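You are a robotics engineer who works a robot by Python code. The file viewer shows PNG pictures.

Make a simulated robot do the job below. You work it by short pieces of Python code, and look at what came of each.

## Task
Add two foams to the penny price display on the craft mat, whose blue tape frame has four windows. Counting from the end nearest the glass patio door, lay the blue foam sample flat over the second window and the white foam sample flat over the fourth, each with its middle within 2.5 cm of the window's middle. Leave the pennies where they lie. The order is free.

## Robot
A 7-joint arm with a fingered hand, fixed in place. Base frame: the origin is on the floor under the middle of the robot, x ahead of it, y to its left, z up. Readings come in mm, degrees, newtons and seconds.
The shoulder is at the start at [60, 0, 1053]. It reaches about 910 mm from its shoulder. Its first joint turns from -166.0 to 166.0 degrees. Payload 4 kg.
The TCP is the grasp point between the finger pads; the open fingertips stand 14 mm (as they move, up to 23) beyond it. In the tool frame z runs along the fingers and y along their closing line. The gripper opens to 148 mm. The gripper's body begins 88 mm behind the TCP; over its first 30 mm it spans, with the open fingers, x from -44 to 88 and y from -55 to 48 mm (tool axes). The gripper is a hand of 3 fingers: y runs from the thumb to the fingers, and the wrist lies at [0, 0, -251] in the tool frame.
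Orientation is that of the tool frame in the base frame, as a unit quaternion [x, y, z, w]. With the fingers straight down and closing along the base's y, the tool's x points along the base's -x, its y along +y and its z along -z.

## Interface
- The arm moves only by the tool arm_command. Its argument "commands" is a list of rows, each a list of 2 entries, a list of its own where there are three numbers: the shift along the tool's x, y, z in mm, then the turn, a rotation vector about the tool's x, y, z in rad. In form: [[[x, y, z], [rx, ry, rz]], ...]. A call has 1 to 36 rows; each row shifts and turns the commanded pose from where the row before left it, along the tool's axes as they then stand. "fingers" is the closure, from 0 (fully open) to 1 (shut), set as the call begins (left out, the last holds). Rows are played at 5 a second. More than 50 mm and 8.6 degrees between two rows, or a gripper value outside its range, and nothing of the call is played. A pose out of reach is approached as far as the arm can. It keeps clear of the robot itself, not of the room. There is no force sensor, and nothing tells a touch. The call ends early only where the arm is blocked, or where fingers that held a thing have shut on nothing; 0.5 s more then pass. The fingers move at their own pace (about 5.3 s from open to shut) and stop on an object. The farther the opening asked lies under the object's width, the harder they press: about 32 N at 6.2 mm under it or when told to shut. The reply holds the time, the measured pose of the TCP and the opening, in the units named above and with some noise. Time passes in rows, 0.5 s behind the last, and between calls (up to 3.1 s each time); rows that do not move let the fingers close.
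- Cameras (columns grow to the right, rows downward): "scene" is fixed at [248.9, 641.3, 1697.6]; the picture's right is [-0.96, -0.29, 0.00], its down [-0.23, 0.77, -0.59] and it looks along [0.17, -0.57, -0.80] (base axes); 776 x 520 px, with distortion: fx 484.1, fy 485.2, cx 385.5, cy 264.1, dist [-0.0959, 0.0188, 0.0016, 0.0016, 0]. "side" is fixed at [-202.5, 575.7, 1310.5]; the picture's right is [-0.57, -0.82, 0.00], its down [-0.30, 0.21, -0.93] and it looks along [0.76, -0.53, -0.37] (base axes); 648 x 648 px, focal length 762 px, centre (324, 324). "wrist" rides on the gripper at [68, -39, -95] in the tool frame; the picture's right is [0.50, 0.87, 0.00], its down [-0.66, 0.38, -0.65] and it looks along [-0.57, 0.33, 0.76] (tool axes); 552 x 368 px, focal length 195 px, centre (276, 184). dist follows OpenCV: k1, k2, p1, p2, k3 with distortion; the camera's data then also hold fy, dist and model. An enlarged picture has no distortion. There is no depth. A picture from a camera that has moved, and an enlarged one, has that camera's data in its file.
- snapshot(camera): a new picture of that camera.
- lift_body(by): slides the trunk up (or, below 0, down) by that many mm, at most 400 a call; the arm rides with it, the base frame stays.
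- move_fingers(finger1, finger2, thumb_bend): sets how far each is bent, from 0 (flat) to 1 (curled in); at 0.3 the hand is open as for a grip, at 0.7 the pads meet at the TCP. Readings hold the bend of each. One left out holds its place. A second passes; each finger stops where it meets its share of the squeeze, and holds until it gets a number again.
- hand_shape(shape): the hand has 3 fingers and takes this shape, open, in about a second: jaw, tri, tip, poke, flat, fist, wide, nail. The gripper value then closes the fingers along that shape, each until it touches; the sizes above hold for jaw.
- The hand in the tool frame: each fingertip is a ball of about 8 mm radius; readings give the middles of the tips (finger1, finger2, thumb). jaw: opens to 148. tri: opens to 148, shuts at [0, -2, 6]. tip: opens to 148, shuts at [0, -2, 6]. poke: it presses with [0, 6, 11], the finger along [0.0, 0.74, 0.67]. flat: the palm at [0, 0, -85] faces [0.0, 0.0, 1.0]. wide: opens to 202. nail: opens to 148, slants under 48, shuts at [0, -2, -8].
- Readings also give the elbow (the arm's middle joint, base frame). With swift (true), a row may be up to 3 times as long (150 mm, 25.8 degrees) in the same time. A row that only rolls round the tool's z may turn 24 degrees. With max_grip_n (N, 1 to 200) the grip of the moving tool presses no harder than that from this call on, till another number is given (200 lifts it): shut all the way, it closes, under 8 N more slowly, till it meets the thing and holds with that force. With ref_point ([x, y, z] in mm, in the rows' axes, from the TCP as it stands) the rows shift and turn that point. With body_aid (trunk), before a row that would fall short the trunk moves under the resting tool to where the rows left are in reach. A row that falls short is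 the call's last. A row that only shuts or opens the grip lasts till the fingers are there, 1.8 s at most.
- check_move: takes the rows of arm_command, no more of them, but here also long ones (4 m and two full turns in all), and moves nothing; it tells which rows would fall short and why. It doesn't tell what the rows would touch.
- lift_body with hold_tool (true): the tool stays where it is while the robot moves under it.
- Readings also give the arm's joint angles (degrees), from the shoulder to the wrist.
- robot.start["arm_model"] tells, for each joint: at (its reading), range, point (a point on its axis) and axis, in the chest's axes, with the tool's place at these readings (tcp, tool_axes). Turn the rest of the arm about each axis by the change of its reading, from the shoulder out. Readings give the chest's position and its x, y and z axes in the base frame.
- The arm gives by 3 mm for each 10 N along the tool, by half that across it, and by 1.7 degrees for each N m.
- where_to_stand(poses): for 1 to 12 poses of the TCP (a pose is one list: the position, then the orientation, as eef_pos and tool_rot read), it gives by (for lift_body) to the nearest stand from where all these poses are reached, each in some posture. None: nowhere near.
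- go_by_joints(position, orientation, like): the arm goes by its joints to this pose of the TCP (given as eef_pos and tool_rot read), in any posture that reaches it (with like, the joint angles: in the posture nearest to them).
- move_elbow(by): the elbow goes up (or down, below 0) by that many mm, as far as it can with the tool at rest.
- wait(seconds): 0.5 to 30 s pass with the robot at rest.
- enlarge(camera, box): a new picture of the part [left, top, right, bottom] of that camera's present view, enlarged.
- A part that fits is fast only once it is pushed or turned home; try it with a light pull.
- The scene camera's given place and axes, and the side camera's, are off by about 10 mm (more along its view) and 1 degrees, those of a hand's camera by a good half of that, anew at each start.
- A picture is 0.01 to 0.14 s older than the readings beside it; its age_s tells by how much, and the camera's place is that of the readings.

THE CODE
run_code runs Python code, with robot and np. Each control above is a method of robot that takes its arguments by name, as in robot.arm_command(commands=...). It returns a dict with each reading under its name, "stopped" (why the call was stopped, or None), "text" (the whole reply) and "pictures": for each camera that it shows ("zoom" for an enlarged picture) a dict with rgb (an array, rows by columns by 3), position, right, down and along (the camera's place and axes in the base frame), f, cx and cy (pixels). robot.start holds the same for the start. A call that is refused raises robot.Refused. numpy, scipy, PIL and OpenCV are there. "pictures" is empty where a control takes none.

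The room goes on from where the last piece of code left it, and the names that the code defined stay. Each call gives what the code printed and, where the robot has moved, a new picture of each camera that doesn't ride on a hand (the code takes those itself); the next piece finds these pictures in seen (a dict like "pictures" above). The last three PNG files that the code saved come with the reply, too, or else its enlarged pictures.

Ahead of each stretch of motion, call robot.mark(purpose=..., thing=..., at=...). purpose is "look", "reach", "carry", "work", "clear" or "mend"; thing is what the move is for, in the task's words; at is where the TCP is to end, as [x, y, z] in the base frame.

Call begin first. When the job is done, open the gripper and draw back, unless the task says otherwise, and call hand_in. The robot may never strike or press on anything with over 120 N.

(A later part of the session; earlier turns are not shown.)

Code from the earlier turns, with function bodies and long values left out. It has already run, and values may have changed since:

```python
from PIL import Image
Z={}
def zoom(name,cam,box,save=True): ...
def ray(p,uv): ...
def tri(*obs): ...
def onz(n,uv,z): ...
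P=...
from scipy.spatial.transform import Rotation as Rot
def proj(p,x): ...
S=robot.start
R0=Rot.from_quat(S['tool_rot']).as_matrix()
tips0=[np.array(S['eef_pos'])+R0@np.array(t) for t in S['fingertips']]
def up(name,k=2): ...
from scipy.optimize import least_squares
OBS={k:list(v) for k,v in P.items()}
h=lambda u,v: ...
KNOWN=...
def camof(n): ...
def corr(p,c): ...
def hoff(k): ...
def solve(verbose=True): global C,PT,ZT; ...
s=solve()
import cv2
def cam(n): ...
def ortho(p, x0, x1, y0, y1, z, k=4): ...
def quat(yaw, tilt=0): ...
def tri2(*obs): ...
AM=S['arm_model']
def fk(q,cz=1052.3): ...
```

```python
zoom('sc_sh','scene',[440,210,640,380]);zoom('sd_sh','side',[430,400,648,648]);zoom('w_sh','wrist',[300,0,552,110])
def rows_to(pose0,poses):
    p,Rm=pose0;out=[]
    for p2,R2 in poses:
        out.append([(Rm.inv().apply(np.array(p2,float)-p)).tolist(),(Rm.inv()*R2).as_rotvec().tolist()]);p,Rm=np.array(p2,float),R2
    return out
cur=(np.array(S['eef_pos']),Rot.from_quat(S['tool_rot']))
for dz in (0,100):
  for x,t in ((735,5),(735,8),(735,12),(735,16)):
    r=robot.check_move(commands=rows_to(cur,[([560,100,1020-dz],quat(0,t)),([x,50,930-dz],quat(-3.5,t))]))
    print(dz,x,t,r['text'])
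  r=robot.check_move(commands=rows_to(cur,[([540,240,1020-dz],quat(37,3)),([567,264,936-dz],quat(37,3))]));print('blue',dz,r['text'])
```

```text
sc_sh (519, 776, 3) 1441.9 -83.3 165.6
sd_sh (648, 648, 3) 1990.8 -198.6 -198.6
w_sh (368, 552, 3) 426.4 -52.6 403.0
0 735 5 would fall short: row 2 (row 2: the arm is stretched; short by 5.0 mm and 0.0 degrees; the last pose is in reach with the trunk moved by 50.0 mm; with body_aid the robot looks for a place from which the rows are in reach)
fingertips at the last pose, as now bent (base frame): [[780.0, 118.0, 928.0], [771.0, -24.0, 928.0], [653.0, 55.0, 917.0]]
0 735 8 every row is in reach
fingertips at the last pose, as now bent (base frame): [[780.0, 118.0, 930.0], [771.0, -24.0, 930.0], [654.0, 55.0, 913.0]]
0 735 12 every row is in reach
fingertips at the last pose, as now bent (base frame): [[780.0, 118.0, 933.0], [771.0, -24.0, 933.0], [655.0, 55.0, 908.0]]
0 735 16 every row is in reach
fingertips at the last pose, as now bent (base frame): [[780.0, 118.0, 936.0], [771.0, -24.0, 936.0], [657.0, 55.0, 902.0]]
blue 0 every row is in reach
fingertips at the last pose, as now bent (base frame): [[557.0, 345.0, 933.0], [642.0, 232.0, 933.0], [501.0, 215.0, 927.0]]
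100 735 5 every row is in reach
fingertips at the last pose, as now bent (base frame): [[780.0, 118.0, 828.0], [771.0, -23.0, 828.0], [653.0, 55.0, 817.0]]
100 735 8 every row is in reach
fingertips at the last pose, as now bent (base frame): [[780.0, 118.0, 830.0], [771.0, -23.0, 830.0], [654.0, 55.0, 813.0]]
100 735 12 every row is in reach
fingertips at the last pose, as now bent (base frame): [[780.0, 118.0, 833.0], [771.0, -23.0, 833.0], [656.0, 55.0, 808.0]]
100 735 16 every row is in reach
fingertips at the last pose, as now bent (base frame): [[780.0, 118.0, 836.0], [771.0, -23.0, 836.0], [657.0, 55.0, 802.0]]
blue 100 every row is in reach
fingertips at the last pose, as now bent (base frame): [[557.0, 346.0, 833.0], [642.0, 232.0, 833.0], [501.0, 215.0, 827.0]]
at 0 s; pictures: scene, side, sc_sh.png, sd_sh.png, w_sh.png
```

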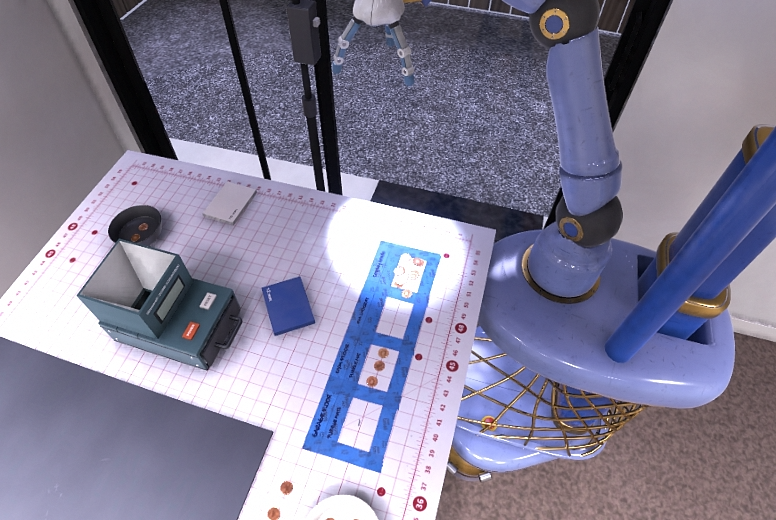

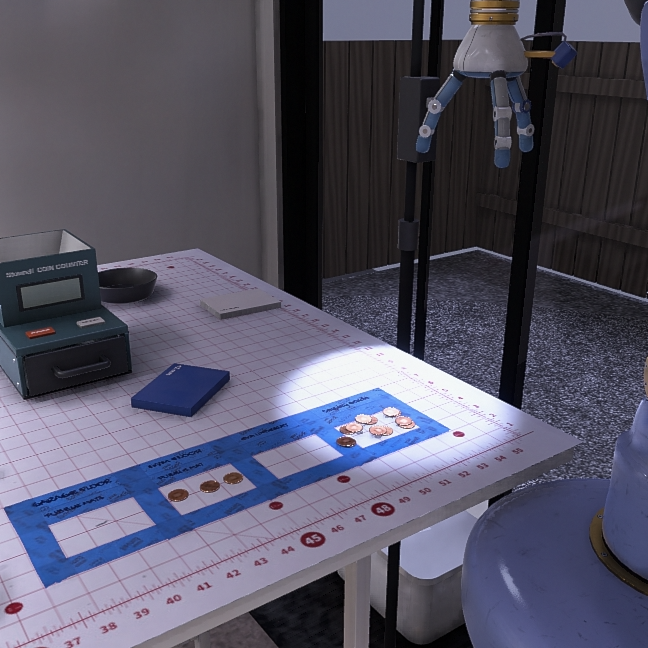

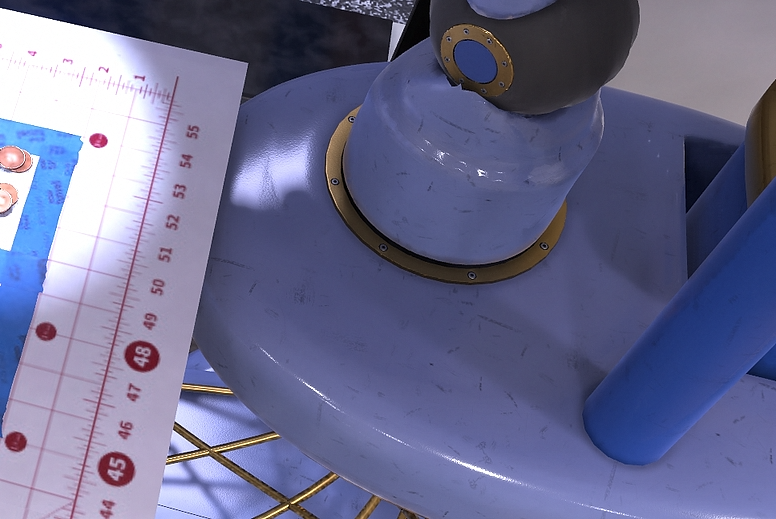

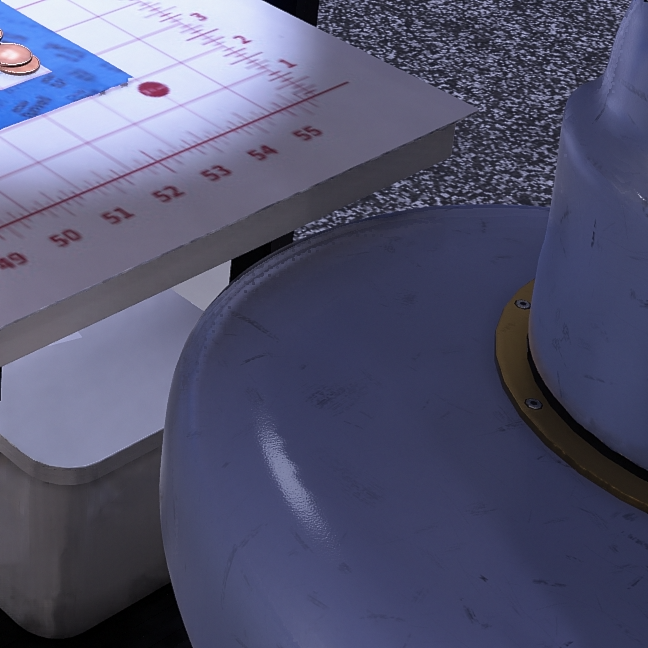

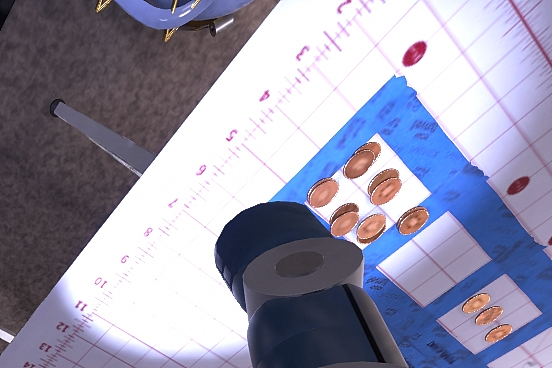

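```python
from scipy.spatial.transform import Slerp
from scipy.interpolate import BSpline
print('shelf screws',tri2(('sc_sh',(335,181)),('sd_sh',(523,303))),tri2(('sc_sh',(383,247)),('sd_sh',(533,404))))
CMD=[np.array(S['eef_pos'],float),Rot.from_quat(S['tool_rot'])]
def plan(ctrl,R1,vmax=38,rspan=(0,1),nmin=3,start=None):
    p0,Ra=start or CMD
    c=np.array([p0]+[np.array(v,float) for v in ctrl]);k=min(2,len(c)-1)
    kn=np.r_[np.zeros(k),np.linspace(0,1,len(c)-k+1),np.ones(k)]
    pts=BSpline(kn,c,k)(np.linspace(0,1,600));L=np.r_[0,np.cumsum(np.linalg.norm(np.diff(pts,axis=0),axis=1))]
    ang=np.degrees((Ra.inv()*R1).magnitude())
    n=int(max(nmin,np.ceil(L[-1]*1.5/vmax),np.ceil(ang*1.5/(rspan[1]-rspan[0])/8)))
    sl=Slerp([0,1],Rot.concatenate([Ra,R1]));out=[]
    for i in range(1,n+1):
        u=i/n;s=u*u*(3-2*u)
        out.append((np.array([np.interp(s*L[-1],L,pts[:,j]) for j in range(3)]),sl(float(np.clip((s-rspan[0])/(rspan[1]-rspan[0]),0,1)))))
    return out
def show(r):
    global LAST;LAST=r
    Rm=Rot.from_quat(r['tool_rot'])
    print('stopped',r['stopped'],'t',r['time_s'],'pos',r['eef_pos'],'cmd',CMD[0],'rot err',np.round(np.degrees((CMD[1].inv()*Rm).as_rotvec()),2).tolist(),'w',r['width'],'bend',r['bend'])
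    print(' tips',r['fingertips'],'base',(np.array(r['eef_pos'])+Rm.apply(r['fingertips'])).round(1).tolist())
    print(' q',r['joint angles'],'elbow',r['elbow'],'chest',r['chest position'])
def play(poses,**kw):
    r=robot.arm_command(commands=rows_to(tuple(CMD),poses),**kw)
    CMD[0],CMD[1]=poses[-1][0].copy(),poses[-1][1];show(r);return r
Rb=quat(37.1,2.8);gb=np.array([567.1,264.7,935.5])
pl=plan([[gb[0]-8,gb[1]-10,1065],gb+[0,0,45]],Rb,rspan=(0,.85))
ck=robot.check_move(commands=rows_to(tuple(CMD),pl));print(len(pl),ck['text'])
if 'every row' in ck['text']:
    robot.mark(purpose='reach',thing='blue foam sample',at=gb.tolist())
    r=play(pl,max_grip_n=10)
    print(r['pictures'].keys())
    Z['w1']=robot.snapshot(camera='wrist')['pictures']['wrist'];up('w1')
```

```text
shelf screws (array([133.9,  22.1, 890.6]), [0.9, 0.9]) (array([ 97.6,  66. , 890.1]), [1.1, 1.1])
20 every row is in reach
fingertips at the last pose, as now bent (base frame): [[557.0, 346.0, 978.0], [642.0, 233.0, 977.0], [501.0, 215.0, 971.0]]
stopped None t 4.5 pos [566.7, 261.7, 981.0] cmd [567.1 264.7 980.5] rot err [-0.02, -0.01, 0.08] w 147.9 bend [0.3, 0.3, 0.3]
 tips [[70.9, 40.5, 6.2], [-71.0, 40.8, 6.6], [-0.1, -82.5, 5.6]] base [[556.5, 342.8, 976.8], [642.2, 229.7, 976.4], [501.2, 212.2, 971.4]]
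 q [-16.7, 39.7, 18.2, 68.6, -11.8, 70.6, -2.7] elbow [287.1, 79.9, 1290.3] chest [-0.1, 0.4, 1052.3]
dict_keys([])
at 5 s; pictures: scene, side, w1.png
```

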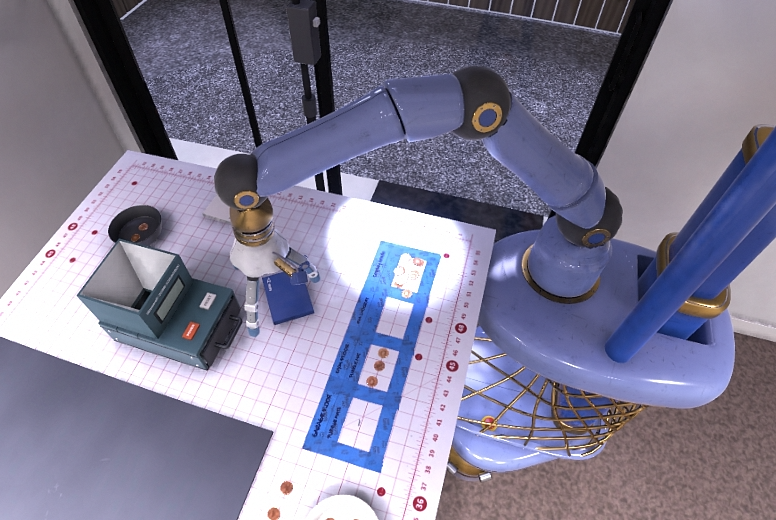

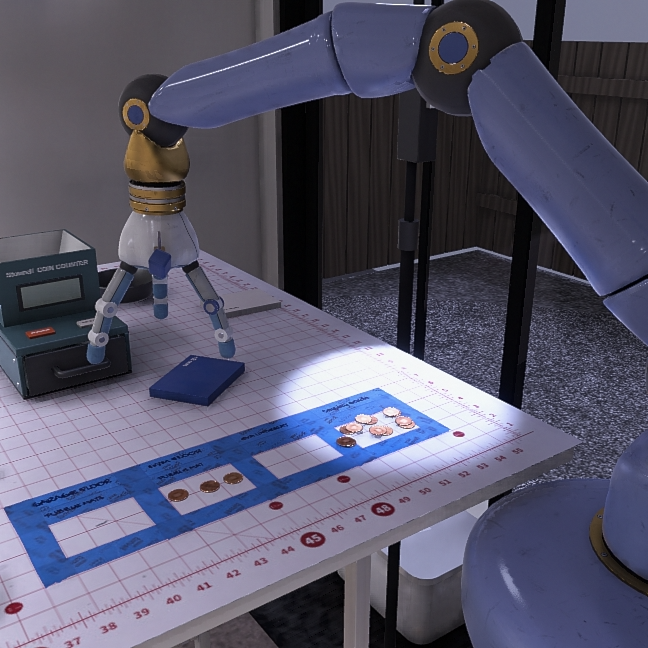

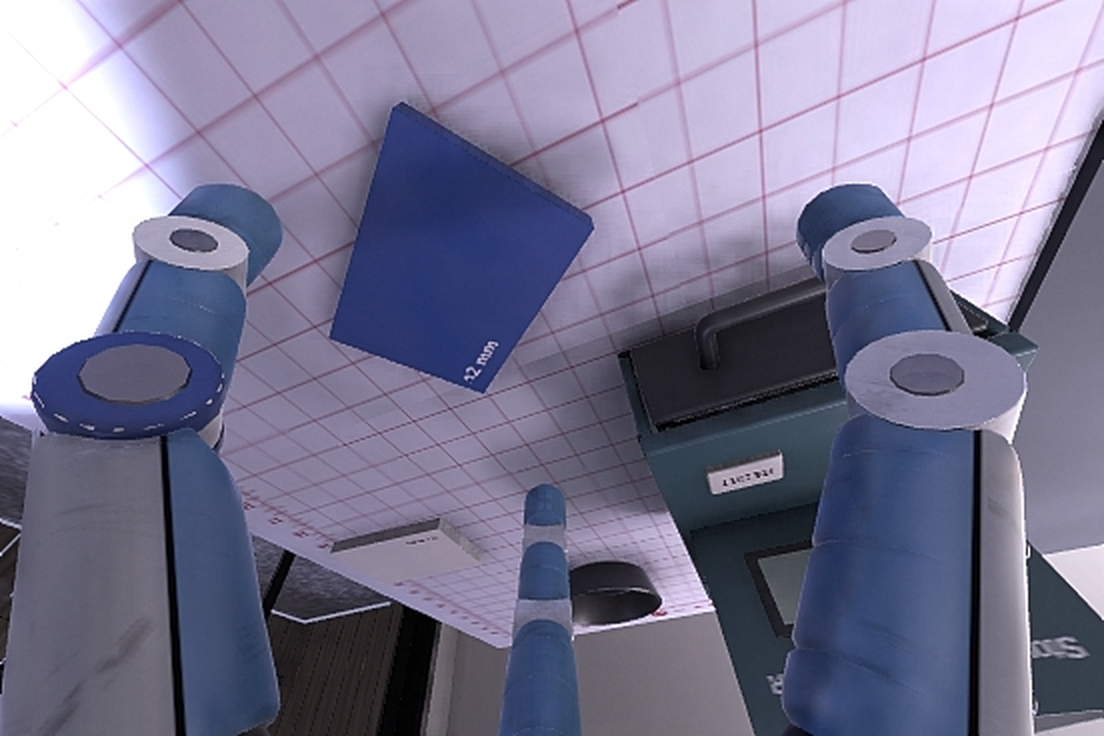

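```python
r=robot.snapshot(camera='wrist');print(r['text'])
zoom('w1_blue','wrist',[150,40,320,210],False);up('w1_blue')
zoom('sd1','side',[75,270,265,420])
zoom('sc1','scene',[235,255,335,345])
```

```text
taken
w1_blue (368, 552, 3) 421.4 364.8 311.7
sd1 (648, 648, 3) 2598.5 849.2 252.4
sc1 (519, 776, 3) 2768.5 968.6 52.6
at 5 s; pictures: w1_blue.png, sd1.png, sc1.png
```

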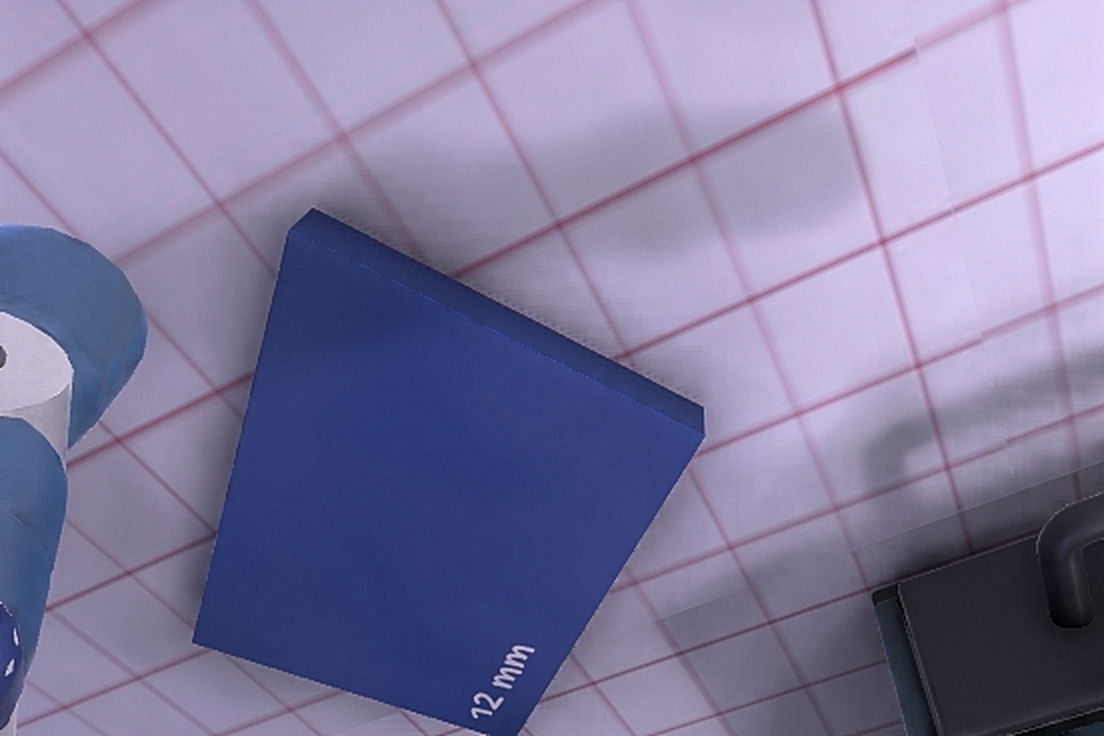

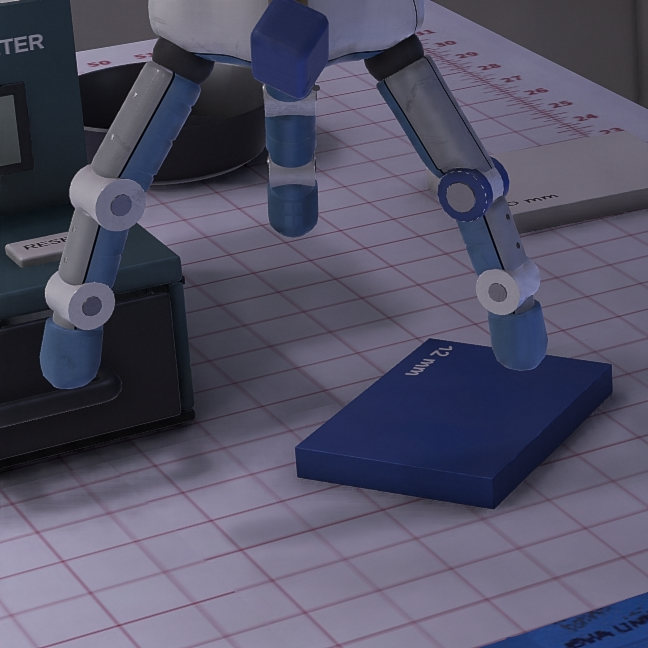

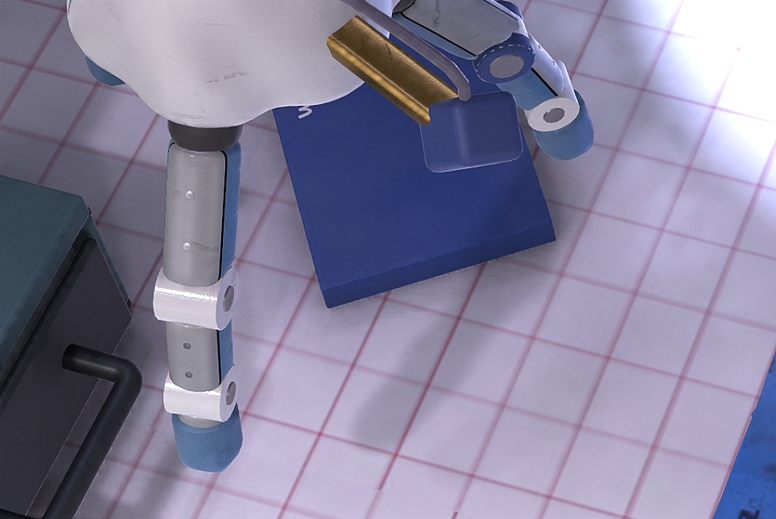

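```python
def tcp_from_cam(p):
    B0=np.array([Z['w0'][k] for k in('right','down','along')]).T
    B=np.array([p[k] for k in('right','down','along')]).T
    Rm=Rot.from_matrix(B@B0.T)*Rot.from_quat(S['tool_rot'])
    off=R0.T@(Z['w0']['position']-np.array(S['eef_pos']))
    return p['position']-Rm.apply(off),Rm
print(tcp_from_cam(Z['w1'])[0],tcp_from_cam(Z['w1_blue'])[0])
p1,R1=tcp_from_cam(Z['w1_blue']);t1=p1+R1.apply(LAST['fingertips'])
for t in t1: print(t,proj(cam('sd1'),t),proj(cam('sc1'),t),2*proj(cam('w1'),t))
KNOWN+=[(t1[0],'sd1',(69,363)),(t1[1],'sd1',(293,215)),(t1[2],'sd1',(520,346)),(t1[0],'sc1',(208,447)),(t1[2],'sc1',(565,135))]
OBS['bb1']=[('sd1',(430,338)),('w1',h(484,393))]
OBS['bb2']=[('sd1',(612,364)),('w1',h(330,338)),('w1_blue',h(192,642))]
OBS['bb3']=[('sd1',(492,479)),('sc1',(553,222)),('w1_blue',h(288,234))]
OBS['bb4']=[('sd1',(295,448)),('sc1',(322,286)),('w1_blue',h(705,437))]
OBS['g3']=[('sd1',(494,508)),('sc1',(556,240)),('w1_blue',h(313,207))]
OBS['g4']=[('sd1',(297,477)),('sc1',(328,307)),('w1_blue',h(704,407))]
OBS['w4'].append(('w1',h(441,528)));OBS['w3'].append(('w1',h(331,552)))
s=solve()
def rect(q):
    q=np.array(q);e=[q[(i+1)%4]-q[i] for i in range(4)]
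    print('mid',q.mean(0),'sides',np.array([np.linalg.norm(v) for v in e]),'dirs',np.array([np.degrees(np.arctan2(v[1],v[0])) for v in e]));return q.mean(0)
cb=rect([PT['bb%d'%i] for i in(1,2,3,4)])
print(s.fun[-22:])
```

```text
[567.5 263.9 981.6] [567.6 263.8 981.7]
[557.6 344.9 977.5] [ 62.9 367. ] [205.1 446.3] [840.3 225.4]
[643.  231.6 977. ] [286.3 220.3] [114.6  65.9] [545.6 502.6]
[501.9 214.4 972.2] [511.7 347.5] [559.8 138.7] [235.2 226.1]
[[5.46, 7.6, 10.26, -0.75, 0.19, 0.14], [4.08, 0.82, -5.66, 0.48, -0.15, -0.16], [1.55, -1.8, 6.21, 0.31, 0.21, -0.11]] ZT 911.3367783187458 +- 0.7165925297498333 xy sd [0.8 0.9] rms 2.4253440461706957 max 13.962275749544203
b1 [547.6 250.8 923.3] [ 75.1 100.7  75.2 100.9] [-142.9  127.4   37.2  -52.6]
w1 [772.2  49.  921.3] [101.7  74.9 101.7  76. ] [-94.2 177.2  86.4  -2.8]
W2a [352.2 216.1 911.3] [52.2 76.2 51.5 77. ] [179.2  90.3   0.1 -89.2]
W4a [351.  418.5 911.3] [51.3 76.3 52.9 75.8] [-179.7   90.7   -0.3  -90.5]
F1 [363.7 266.8 911.3] [124.9 429.  128.8 429.6] [-180.    90.6    0.3  -89.9]
mid [566.5 206.8 923.3] sides [76.  89.7 75.8 81.2] dirs [-137.4  127.    36.2  -53.1]
[-0.4  0.5  0.7  0.8  0.9 -0.3  0.5 -0.2  1.1  0.3  0.6 -0.7  0.2  0.3
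 -0.1  0.9 -0.9 -0.2  0.4 -1.3 -0.4 -0.1]
at 5 s; pictures: none, as the robot has not moved
```

```python
bak={k:OBS.pop(k) for k in ['bb1','bb2','bb3','bb4','g3','g4']}
s=solve()
for k,v in bak.items():
    print(k,[(n,onz(cam(n),uv,ZT+hoff(k)).round(1).tolist()) for n,uv in v])
print(s.fun[-22:])
Z['w1b']=robot.snapshot(camera='wrist')['pictures']['wrist'];up('w1b')
```

```text
[[3.2, 7.21, 9.62, -0.79, 0.33, 0.2], [1.38, 1.35, -6.86, 0.49, 0.03, -0.19], [0.43, -0.87, 7.43, 0.47, 0.31, -0.13]] ZT 910.6652683987185 +- 0.7767981420454746 xy sd [0.9 0.9] rms 0.6514968033138696 max 2.7548123913738203
b1 [548.  250.5 922.7] [ 75.1 100.8  75.3 100.9] [-142.9  127.3   37.1  -52.8]
w1 [772.1  48.4 920.7] [101.7  74.6 101.6  75.8] [-94.3 177.   86.4  -2.9]
W2a [352.4 216.1 910.7] [52.3 76.4 51.6 77.2] [179.1  90.3   0.  -89.2]
W4a [351.4 419.  910.7] [51.1 76.5 53.  75.9] [-179.8   90.6   -0.4  -90.8]
F1 [364.  266.9 910.7] [124.8 429.9 128.9 430.3] [180.   90.5   0.2 -90. ]
bb1 [('sd1', [629.0, 185.8, 922.7]), ('w1', [619.6, 206.5, 922.7])]
bb2 [('sd1', [568.3, 141.1, 922.7]), ('w1', [558.8, 161.5, 922.7]), ('w1_blue', [571.8, 132.8, 922.7])]
bb3 [('sd1', [507.4, 223.2, 922.7]), ('sc1', [510.3, 217.8, 922.7]), ('w1_blue', [511.4, 213.9, 922.7])]
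bb4 [('sd1', [567.7, 267.9, 922.7]), ('sc1', [572.1, 261.5, 922.7]), ('w1_blue', [572.2, 260.0, 922.7])]
g3 [('sd1', [509.2, 222.1, 910.7]), ('sc1', [510.9, 217.4, 910.7]), ('w1_blue', [510.9, 214.5, 910.7])]
g4 [('sd1', [569.4, 267.4, 910.7]), ('sc1', [572.1, 262.3, 910.7]), ('w1_blue', [572.1, 260.2, 910.7])]
[-0.6  0.6  0.5  0.8  0.5 -0.3  0.1 -0.   0.6  0.4 -0.1 -0.5  0.3  0.
 -0.2  0.7 -0.8 -0.5  0.6 -1.2 -0.3 -0.1]
at 5 s; pictures: w1b.png
```

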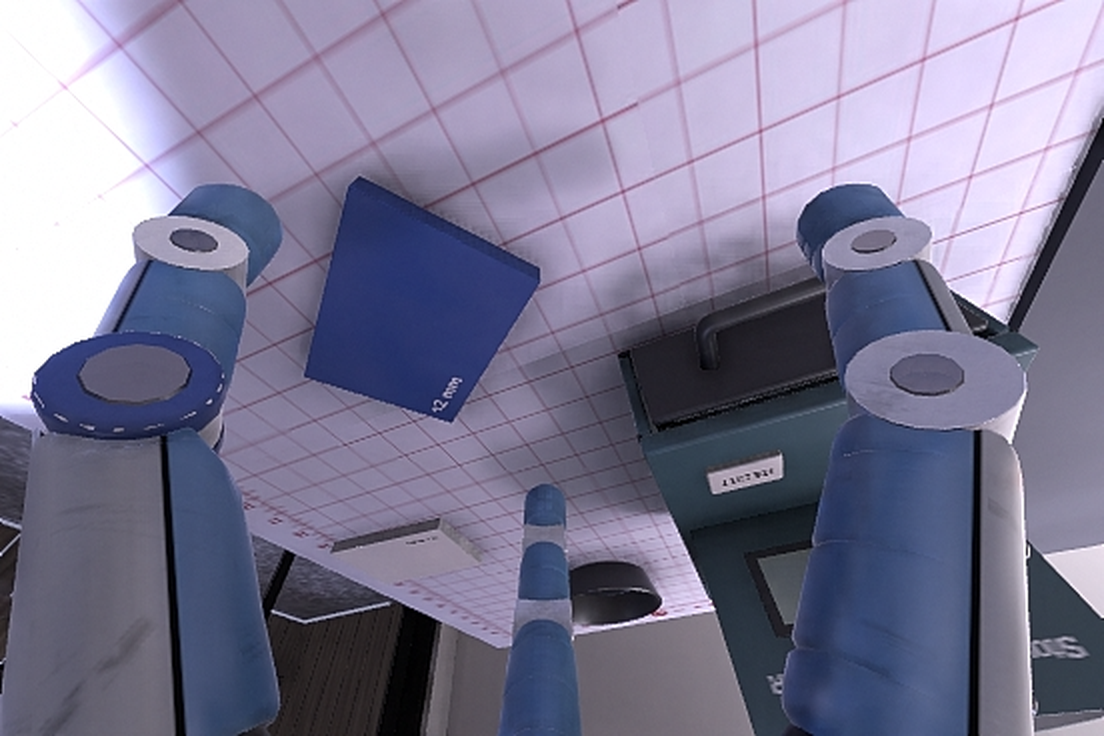

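```python
r=robot.snapshot(camera='wrist');Z['w1c']=r['pictures']['wrist'];print({k:v for k,v in r.items() if k!='pictures'})
print([onz(cam('w1b'),h(*uv),ZT+12) for uv in [(452,422),(304,375),(349,187),(540,283)]])
zoom('w1_blue2','wrist',[140,80,290,220],False);up('w1_blue2')
zoom('sd2','side',[130,290,290,420])
Image.fromarray(np.hstack([ortho(cam(n),480,680,90,320,ZT+12,3) for n in('w1b','w1c')])).save('o1.png')
```

```text
{'stopped': None, 'text': 'taken', 'taken': ''}
[array([632.2, 178.9, 922.7]), array([571.1, 133.7, 922.7]), array([511.2, 214.5, 922.7]), array([572.5, 259.6, 922.7])]
w1_blue2 (368, 552, 3) 511.7 436.3 273.4
sd2 (648, 648, 3) 3085.7 785.7 198.4
at 5 s; pictures: w1_blue2.png, sd2.png, o1.png
```

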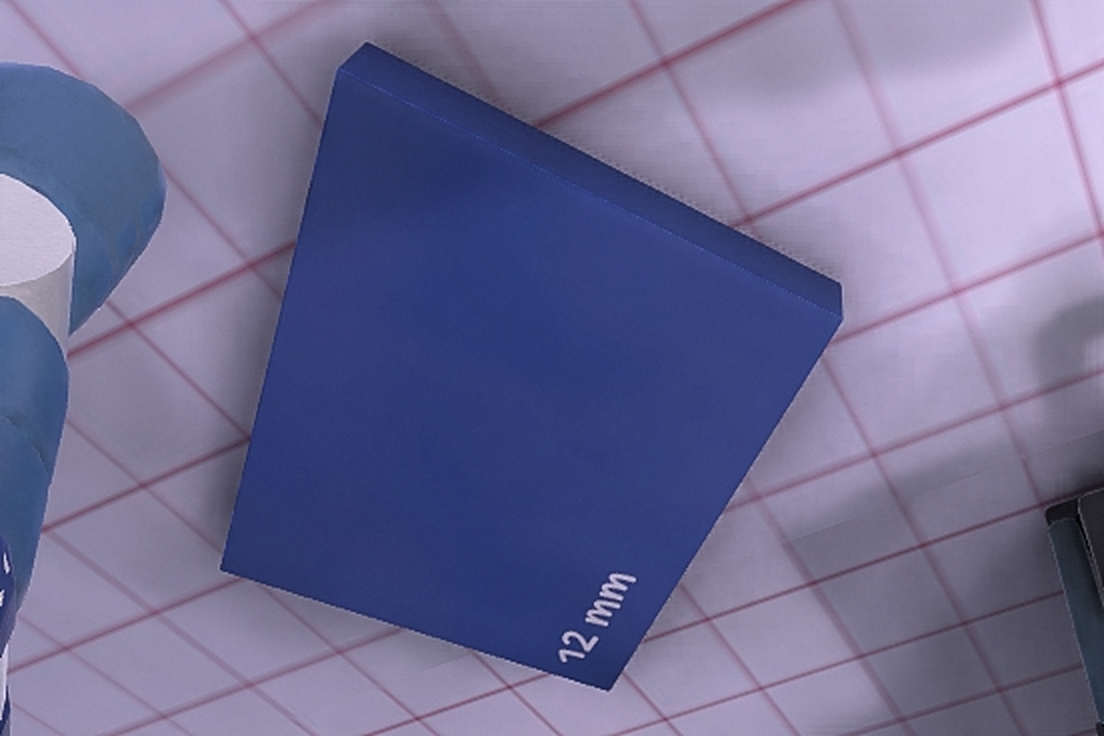

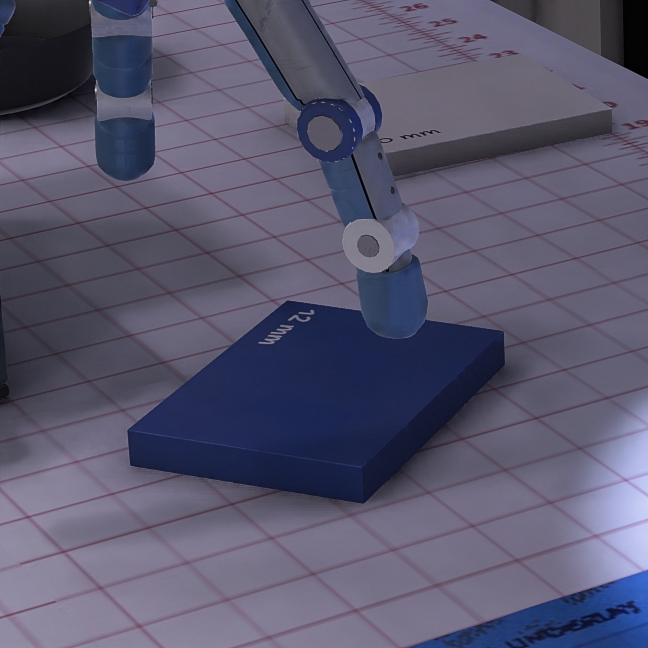

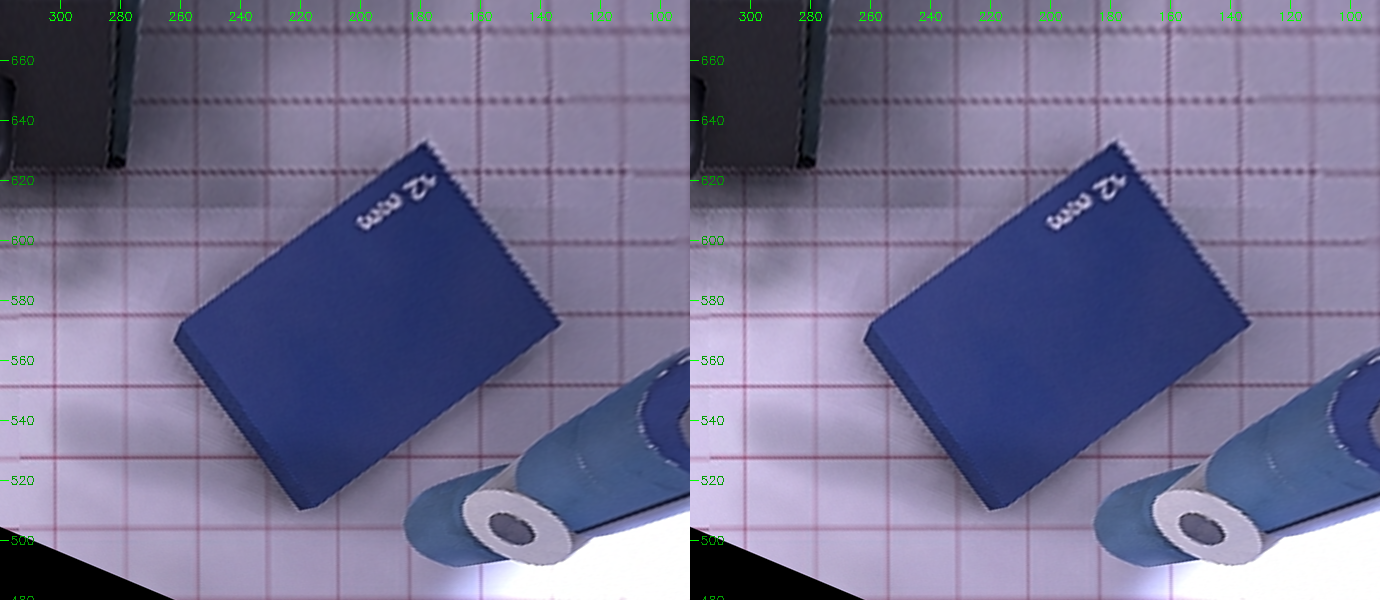

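```python
print({n:Z[n]['age_s'] for n in('w1','w1_blue','sd1','sc1','w1b','w1_blue2','sd2')})
cb=rect([onz(cam('w1_blue2'),h(*uv),ZT+12) for uv in [(610,691),(220,568),(337,70),(843,319)]])
Rb=quat(36.8,2.8);u=np.array([np.cos(np.radians(36.8)),np.sin(np.radians(36.8)),0])
OFF=tcp_from_cam(Z['w1c'])[0]-CMD[0];print('OFF',OFF)
CMD[0]=CMD[0]+OFF
gb=cb+25.8*u;gb[2]=ZT+23.3
robot.mark(purpose='reach',thing='blue foam sample',at=gb.tolist())
r=play(plan([gb+[0,0,42],gb+[0,0,20]],Rb,vmax=24))
Z['w2']=robot.snapshot(camera='wrist')['pictures']['wrist'];up('w2')
Image.fromarray(np.hstack([ortho(cam(n),480,680,90,320,ZT+12,3) for n in('w1c','w2')])).save('o1.png')
```

```text
{'w1': 0.041, 'w1_blue': 0.015, 'sd1': 0.104, 'sc1': 0.061, 'w1b': 0.015, 'w1_blue2': 0.015, 'sd2': 0.104}
mid [571.9 196.5 922.7] sides [ 76.3 101.3  76.3 101.8] dirs [-143.4  126.7   37.   -53.3]
OFF [ 0.5 -0.9  1.2]
stopped None t 6.1 pos [590.1, 212.1, 953.5] cmd [592.5 212.  954. ] rot err [-0.07, 0.16, -0.22] w 147.9 bend [0.3, 0.3, 0.3]
 tips [[70.9, 40.5, 6.2], [-71.0, 40.8, 6.6], [-0.1, -82.5, 5.6]] base [[579.9, 293.3, 949.5], [665.6, 180.2, 948.8], [524.6, 162.6, 943.8]]
 q [-11.2, 41.2, 17.4, 71.0, -11.6, 66.7, -8.4] elbow [302.3, 60.5, 1283.6] chest [-0.2, 0.4, 1052.3]
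at 6 s; pictures: scene, side, w2.png, o1.png
```

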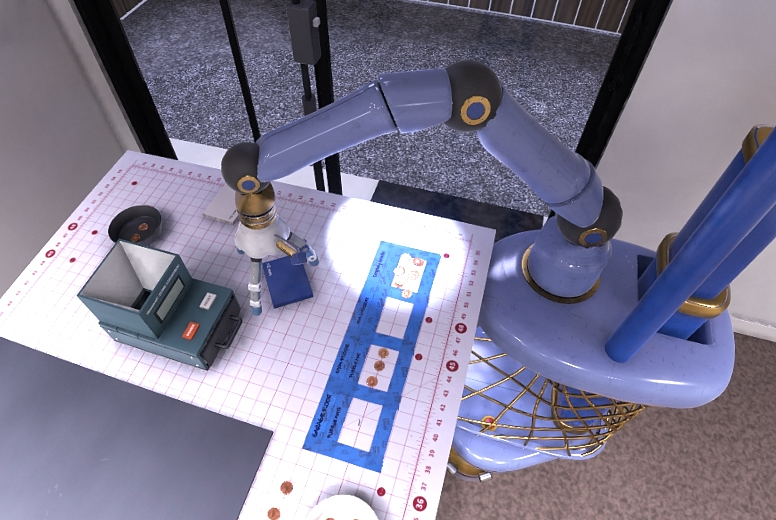

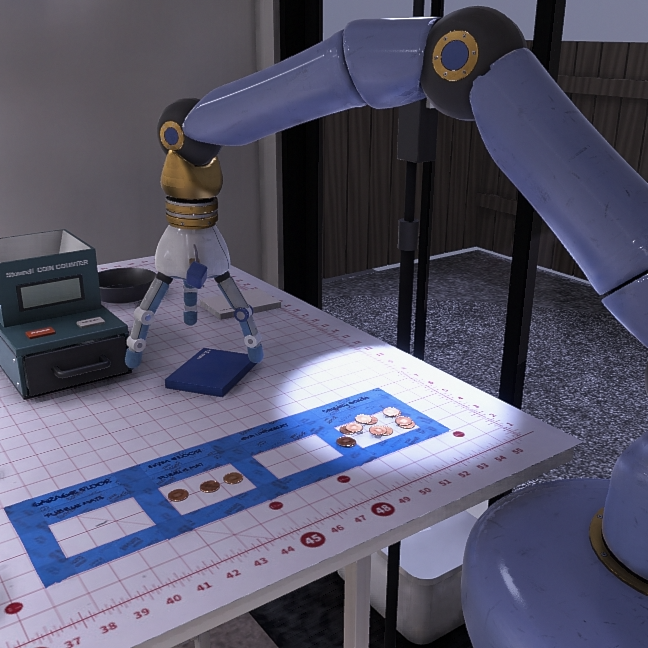

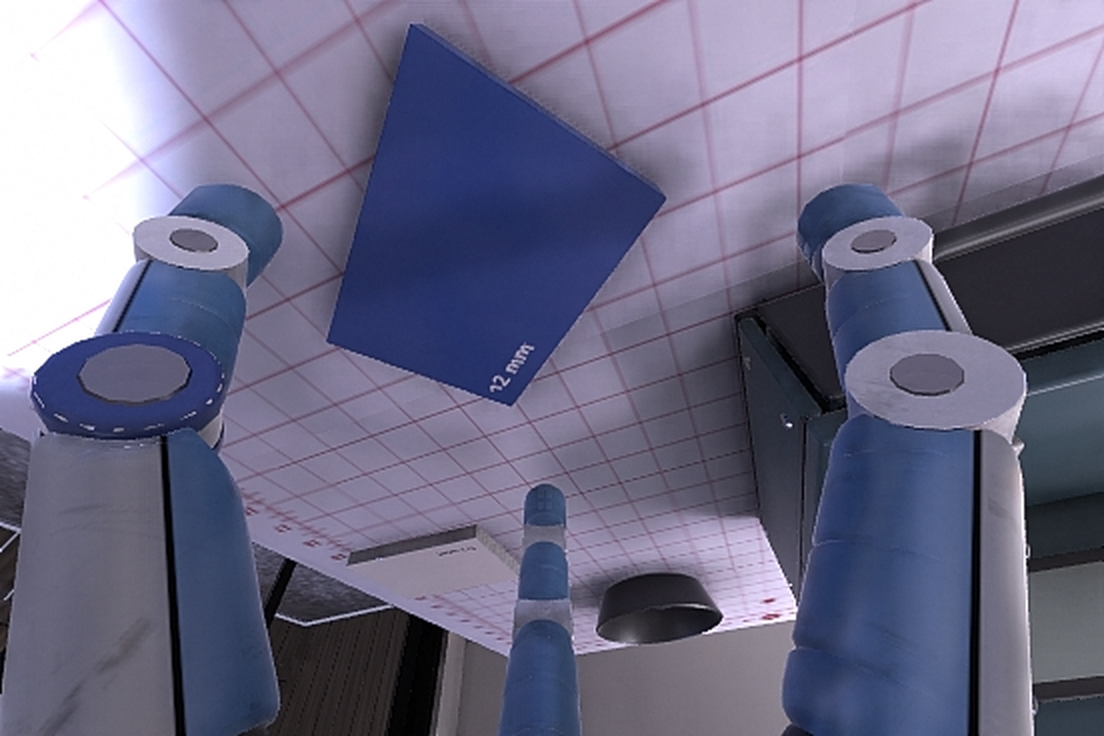

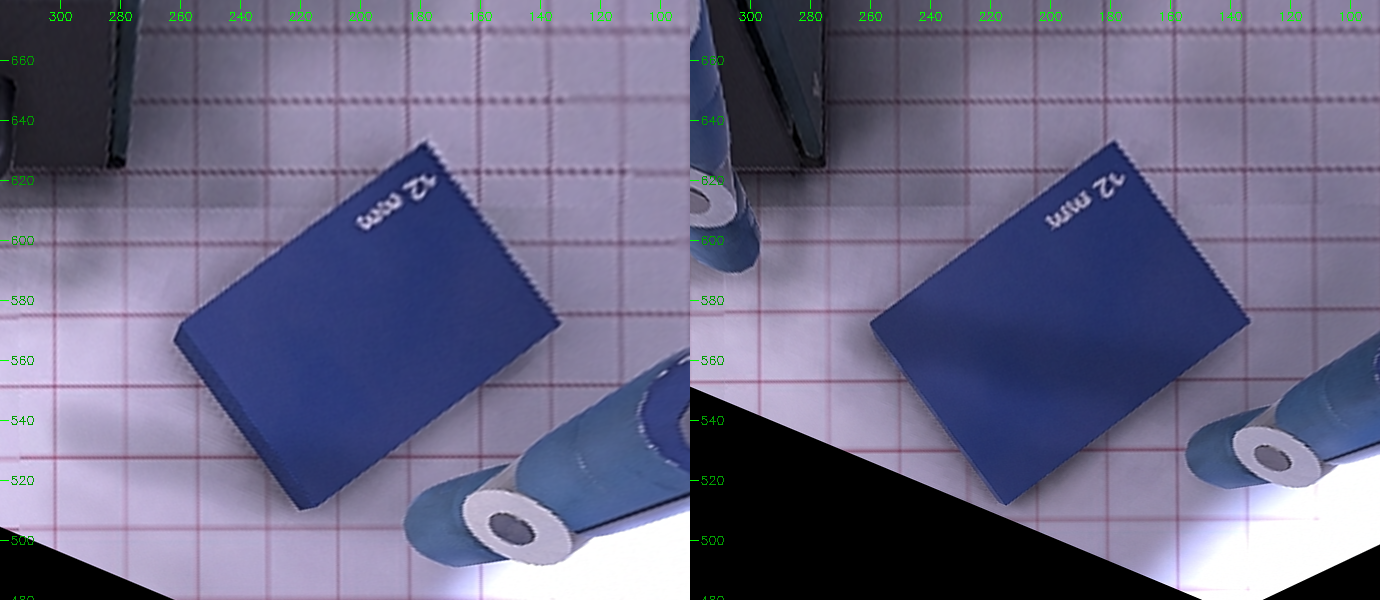

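```python
def sync():
    p=robot.snapshot(camera='wrist')['pictures']['wrist'];t,Rm=tcp_from_cam(p)
    print('settled',t,'cmd',CMD[0],np.round(np.degrees((CMD[1].inv()*Rm).as_rotvec()),2).tolist());return p,t,Rm
Z['w2b'],t,Rm=sync()
cb=rect([onz(cam('w2b'),h(*uv),ZT+12) for uv in [(512,407),(327,342),(411,25),(666,199)]])
r=play(plan([gb],Rb,vmax=10))
r=robot.move_fingers(finger1=0.57,finger2=0.57,thumb_bend=0.362);show(r);print(r['text'])
Z['w3']=robot.snapshot(camera='wrist')['pictures']['wrist'];up('w3')
zoom('sd3','side',[120,290,290,420])
```

```text
settled [592.4 213.2 953.5] cmd [592.5 212.  954. ] [0.14, 0.07, -0.18]
mid [572.6 196.6 922.7] sides [ 76.  101.8  75.8 101.7] dirs [-143.2  126.9   36.7  -53. ]
stopped None t 6.9 pos [592.8, 212.2, 933.8] cmd [592.5 212.  934. ] rot err [-0.02, 0.01, -0.22] w 147.9 bend [0.3, 0.3, 0.3]
 tips [[70.9, 40.5, 6.2], [-71.0, 40.8, 6.6], [-0.1, -82.5, 5.6]] base [[582.6, 293.3, 929.6], [668.3, 180.2, 929.2], [527.3, 162.7, 924.2]]
 q [-11.3, 42.3, 17.1, 72.6, -11.9, 64.0, -8.2] elbow [305.6, 57.8, 1278.9] chest [0.0, 0.5, 1052.3]
stopped None t 8.2 pos [592.7, 212.3, 934.1] cmd [592.5 212.  934. ] rot err [-0.02, 0.01, -0.22] w 106.3 bend [0.43, 0.43, 0.33]
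 tips [[48.8, 28.8, 11.7], [-49.0, 28.4, 12.6], [0.3, -82.2, 3.8]] base [[586.7, 268.9, 923.8], [645.3, 190.6, 922.9], [527.1, 163.2, 926.3]]
 q [-11.3, 42.3, 17.1, 72.6, -11.9, 64.0, -8.2] elbow [305.6, 57.8, 1278.9] chest [-0.1, 0.4, 1052.3]
time_s: 8.2
eef_pos: [592.7, 212.3, 934.1]
tool_rot: [0.446, 0.895, 0.022, 0.011]
width: 106.3
shape: fingers
bend: [0.43, 0.43, 0.33]
fingertips: [[48.8, 28.8, 11.7], [-49.0, 28.4, 12.6], [0.3, -82.2, 3.8]]
joint angles: [-11.3, 42.3, 17.1, 72.6, -11.9, 64.0, -8.2]
elbow: [305.6, 57.8, 1278.9]
trunk travel left (down, up): [-488.0, 102.0]
chest position: [-0.1, 0.4, 1052.3]
chest axes: [[1.0, 0.0, -0.0001], [0.0, 1.0, -0.0001], [0.0001, 0.0001, 1.0]]
sd3 (648, 648, 3) 2904.2 777.6 205.8
at 8 s; pictures: scene, side, w3.png, sd3.png
```

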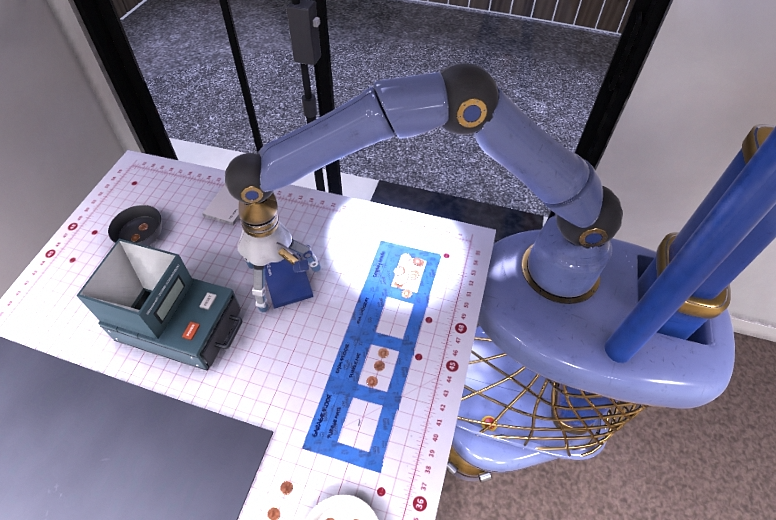

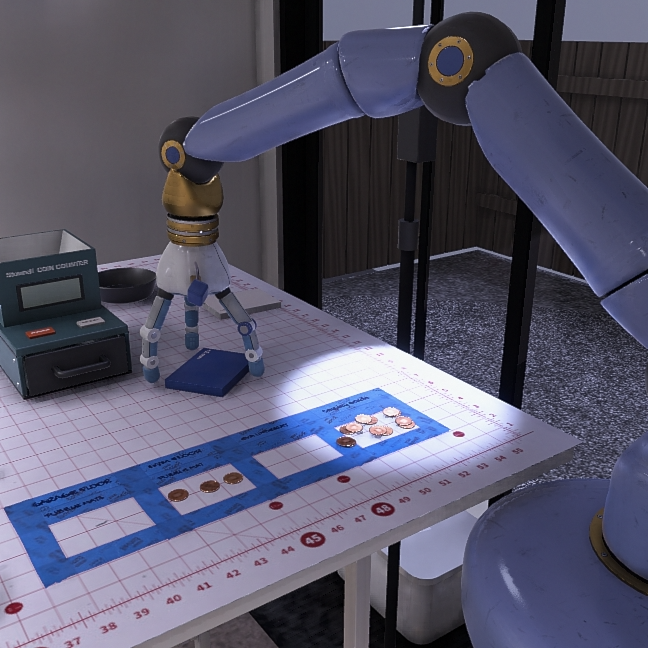

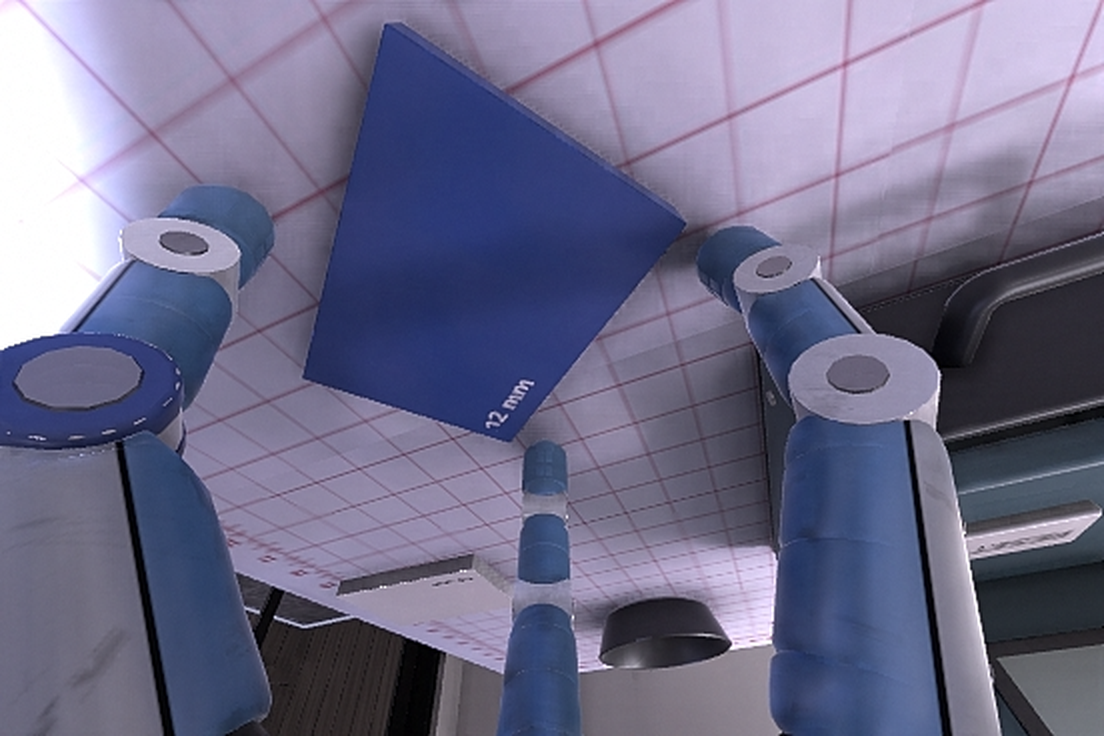

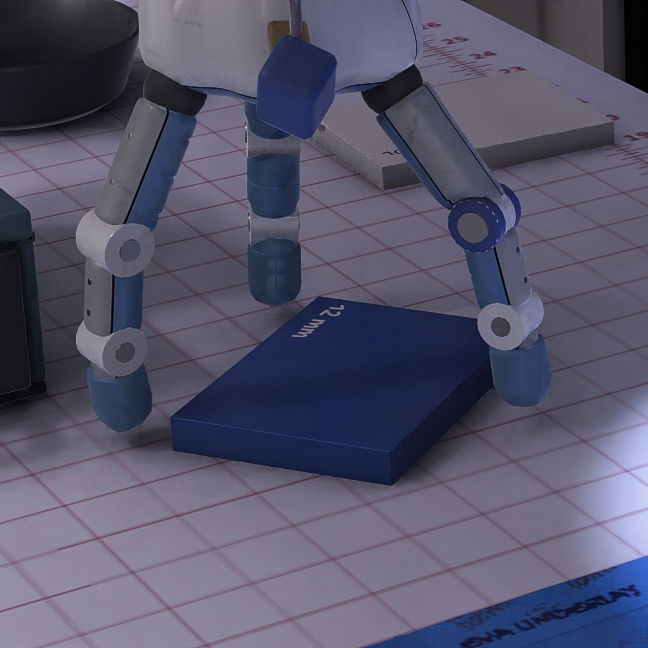

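```python
r=robot.wait(seconds=0.5);show(r)
Z['w3']=robot.snapshot(camera='wrist')['pictures']['wrist'];up('w3')
zoom('sd3','side',[130,310,280,410])
```

```text
stopped None t 8.7 pos [592.7, 212.2, 934.1] cmd [592.5 212.  934. ] rot err [-0.02, 0.01, -0.22] w 90.6 bend [0.47, 0.47, 0.37]
 tips [[41.5, 25.0, 11.2], [-41.8, 23.6, 11.8], [0.1, -72.2, 6.1]] base [[588.1, 260.7, 924.1], [637.2, 193.4, 923.5], [535.3, 169.0, 924.5]]
 q [-11.3, 42.3, 17.1, 72.6, -11.9, 64.0, -8.2] elbow [305.6, 57.8, 1278.9] chest [-0.1, 0.4, 1052.3]
sd3 (648, 648, 3) 3291.4 838.1 168.5
at 9 s; pictures: scene, side, w3.png, sd3.png
```

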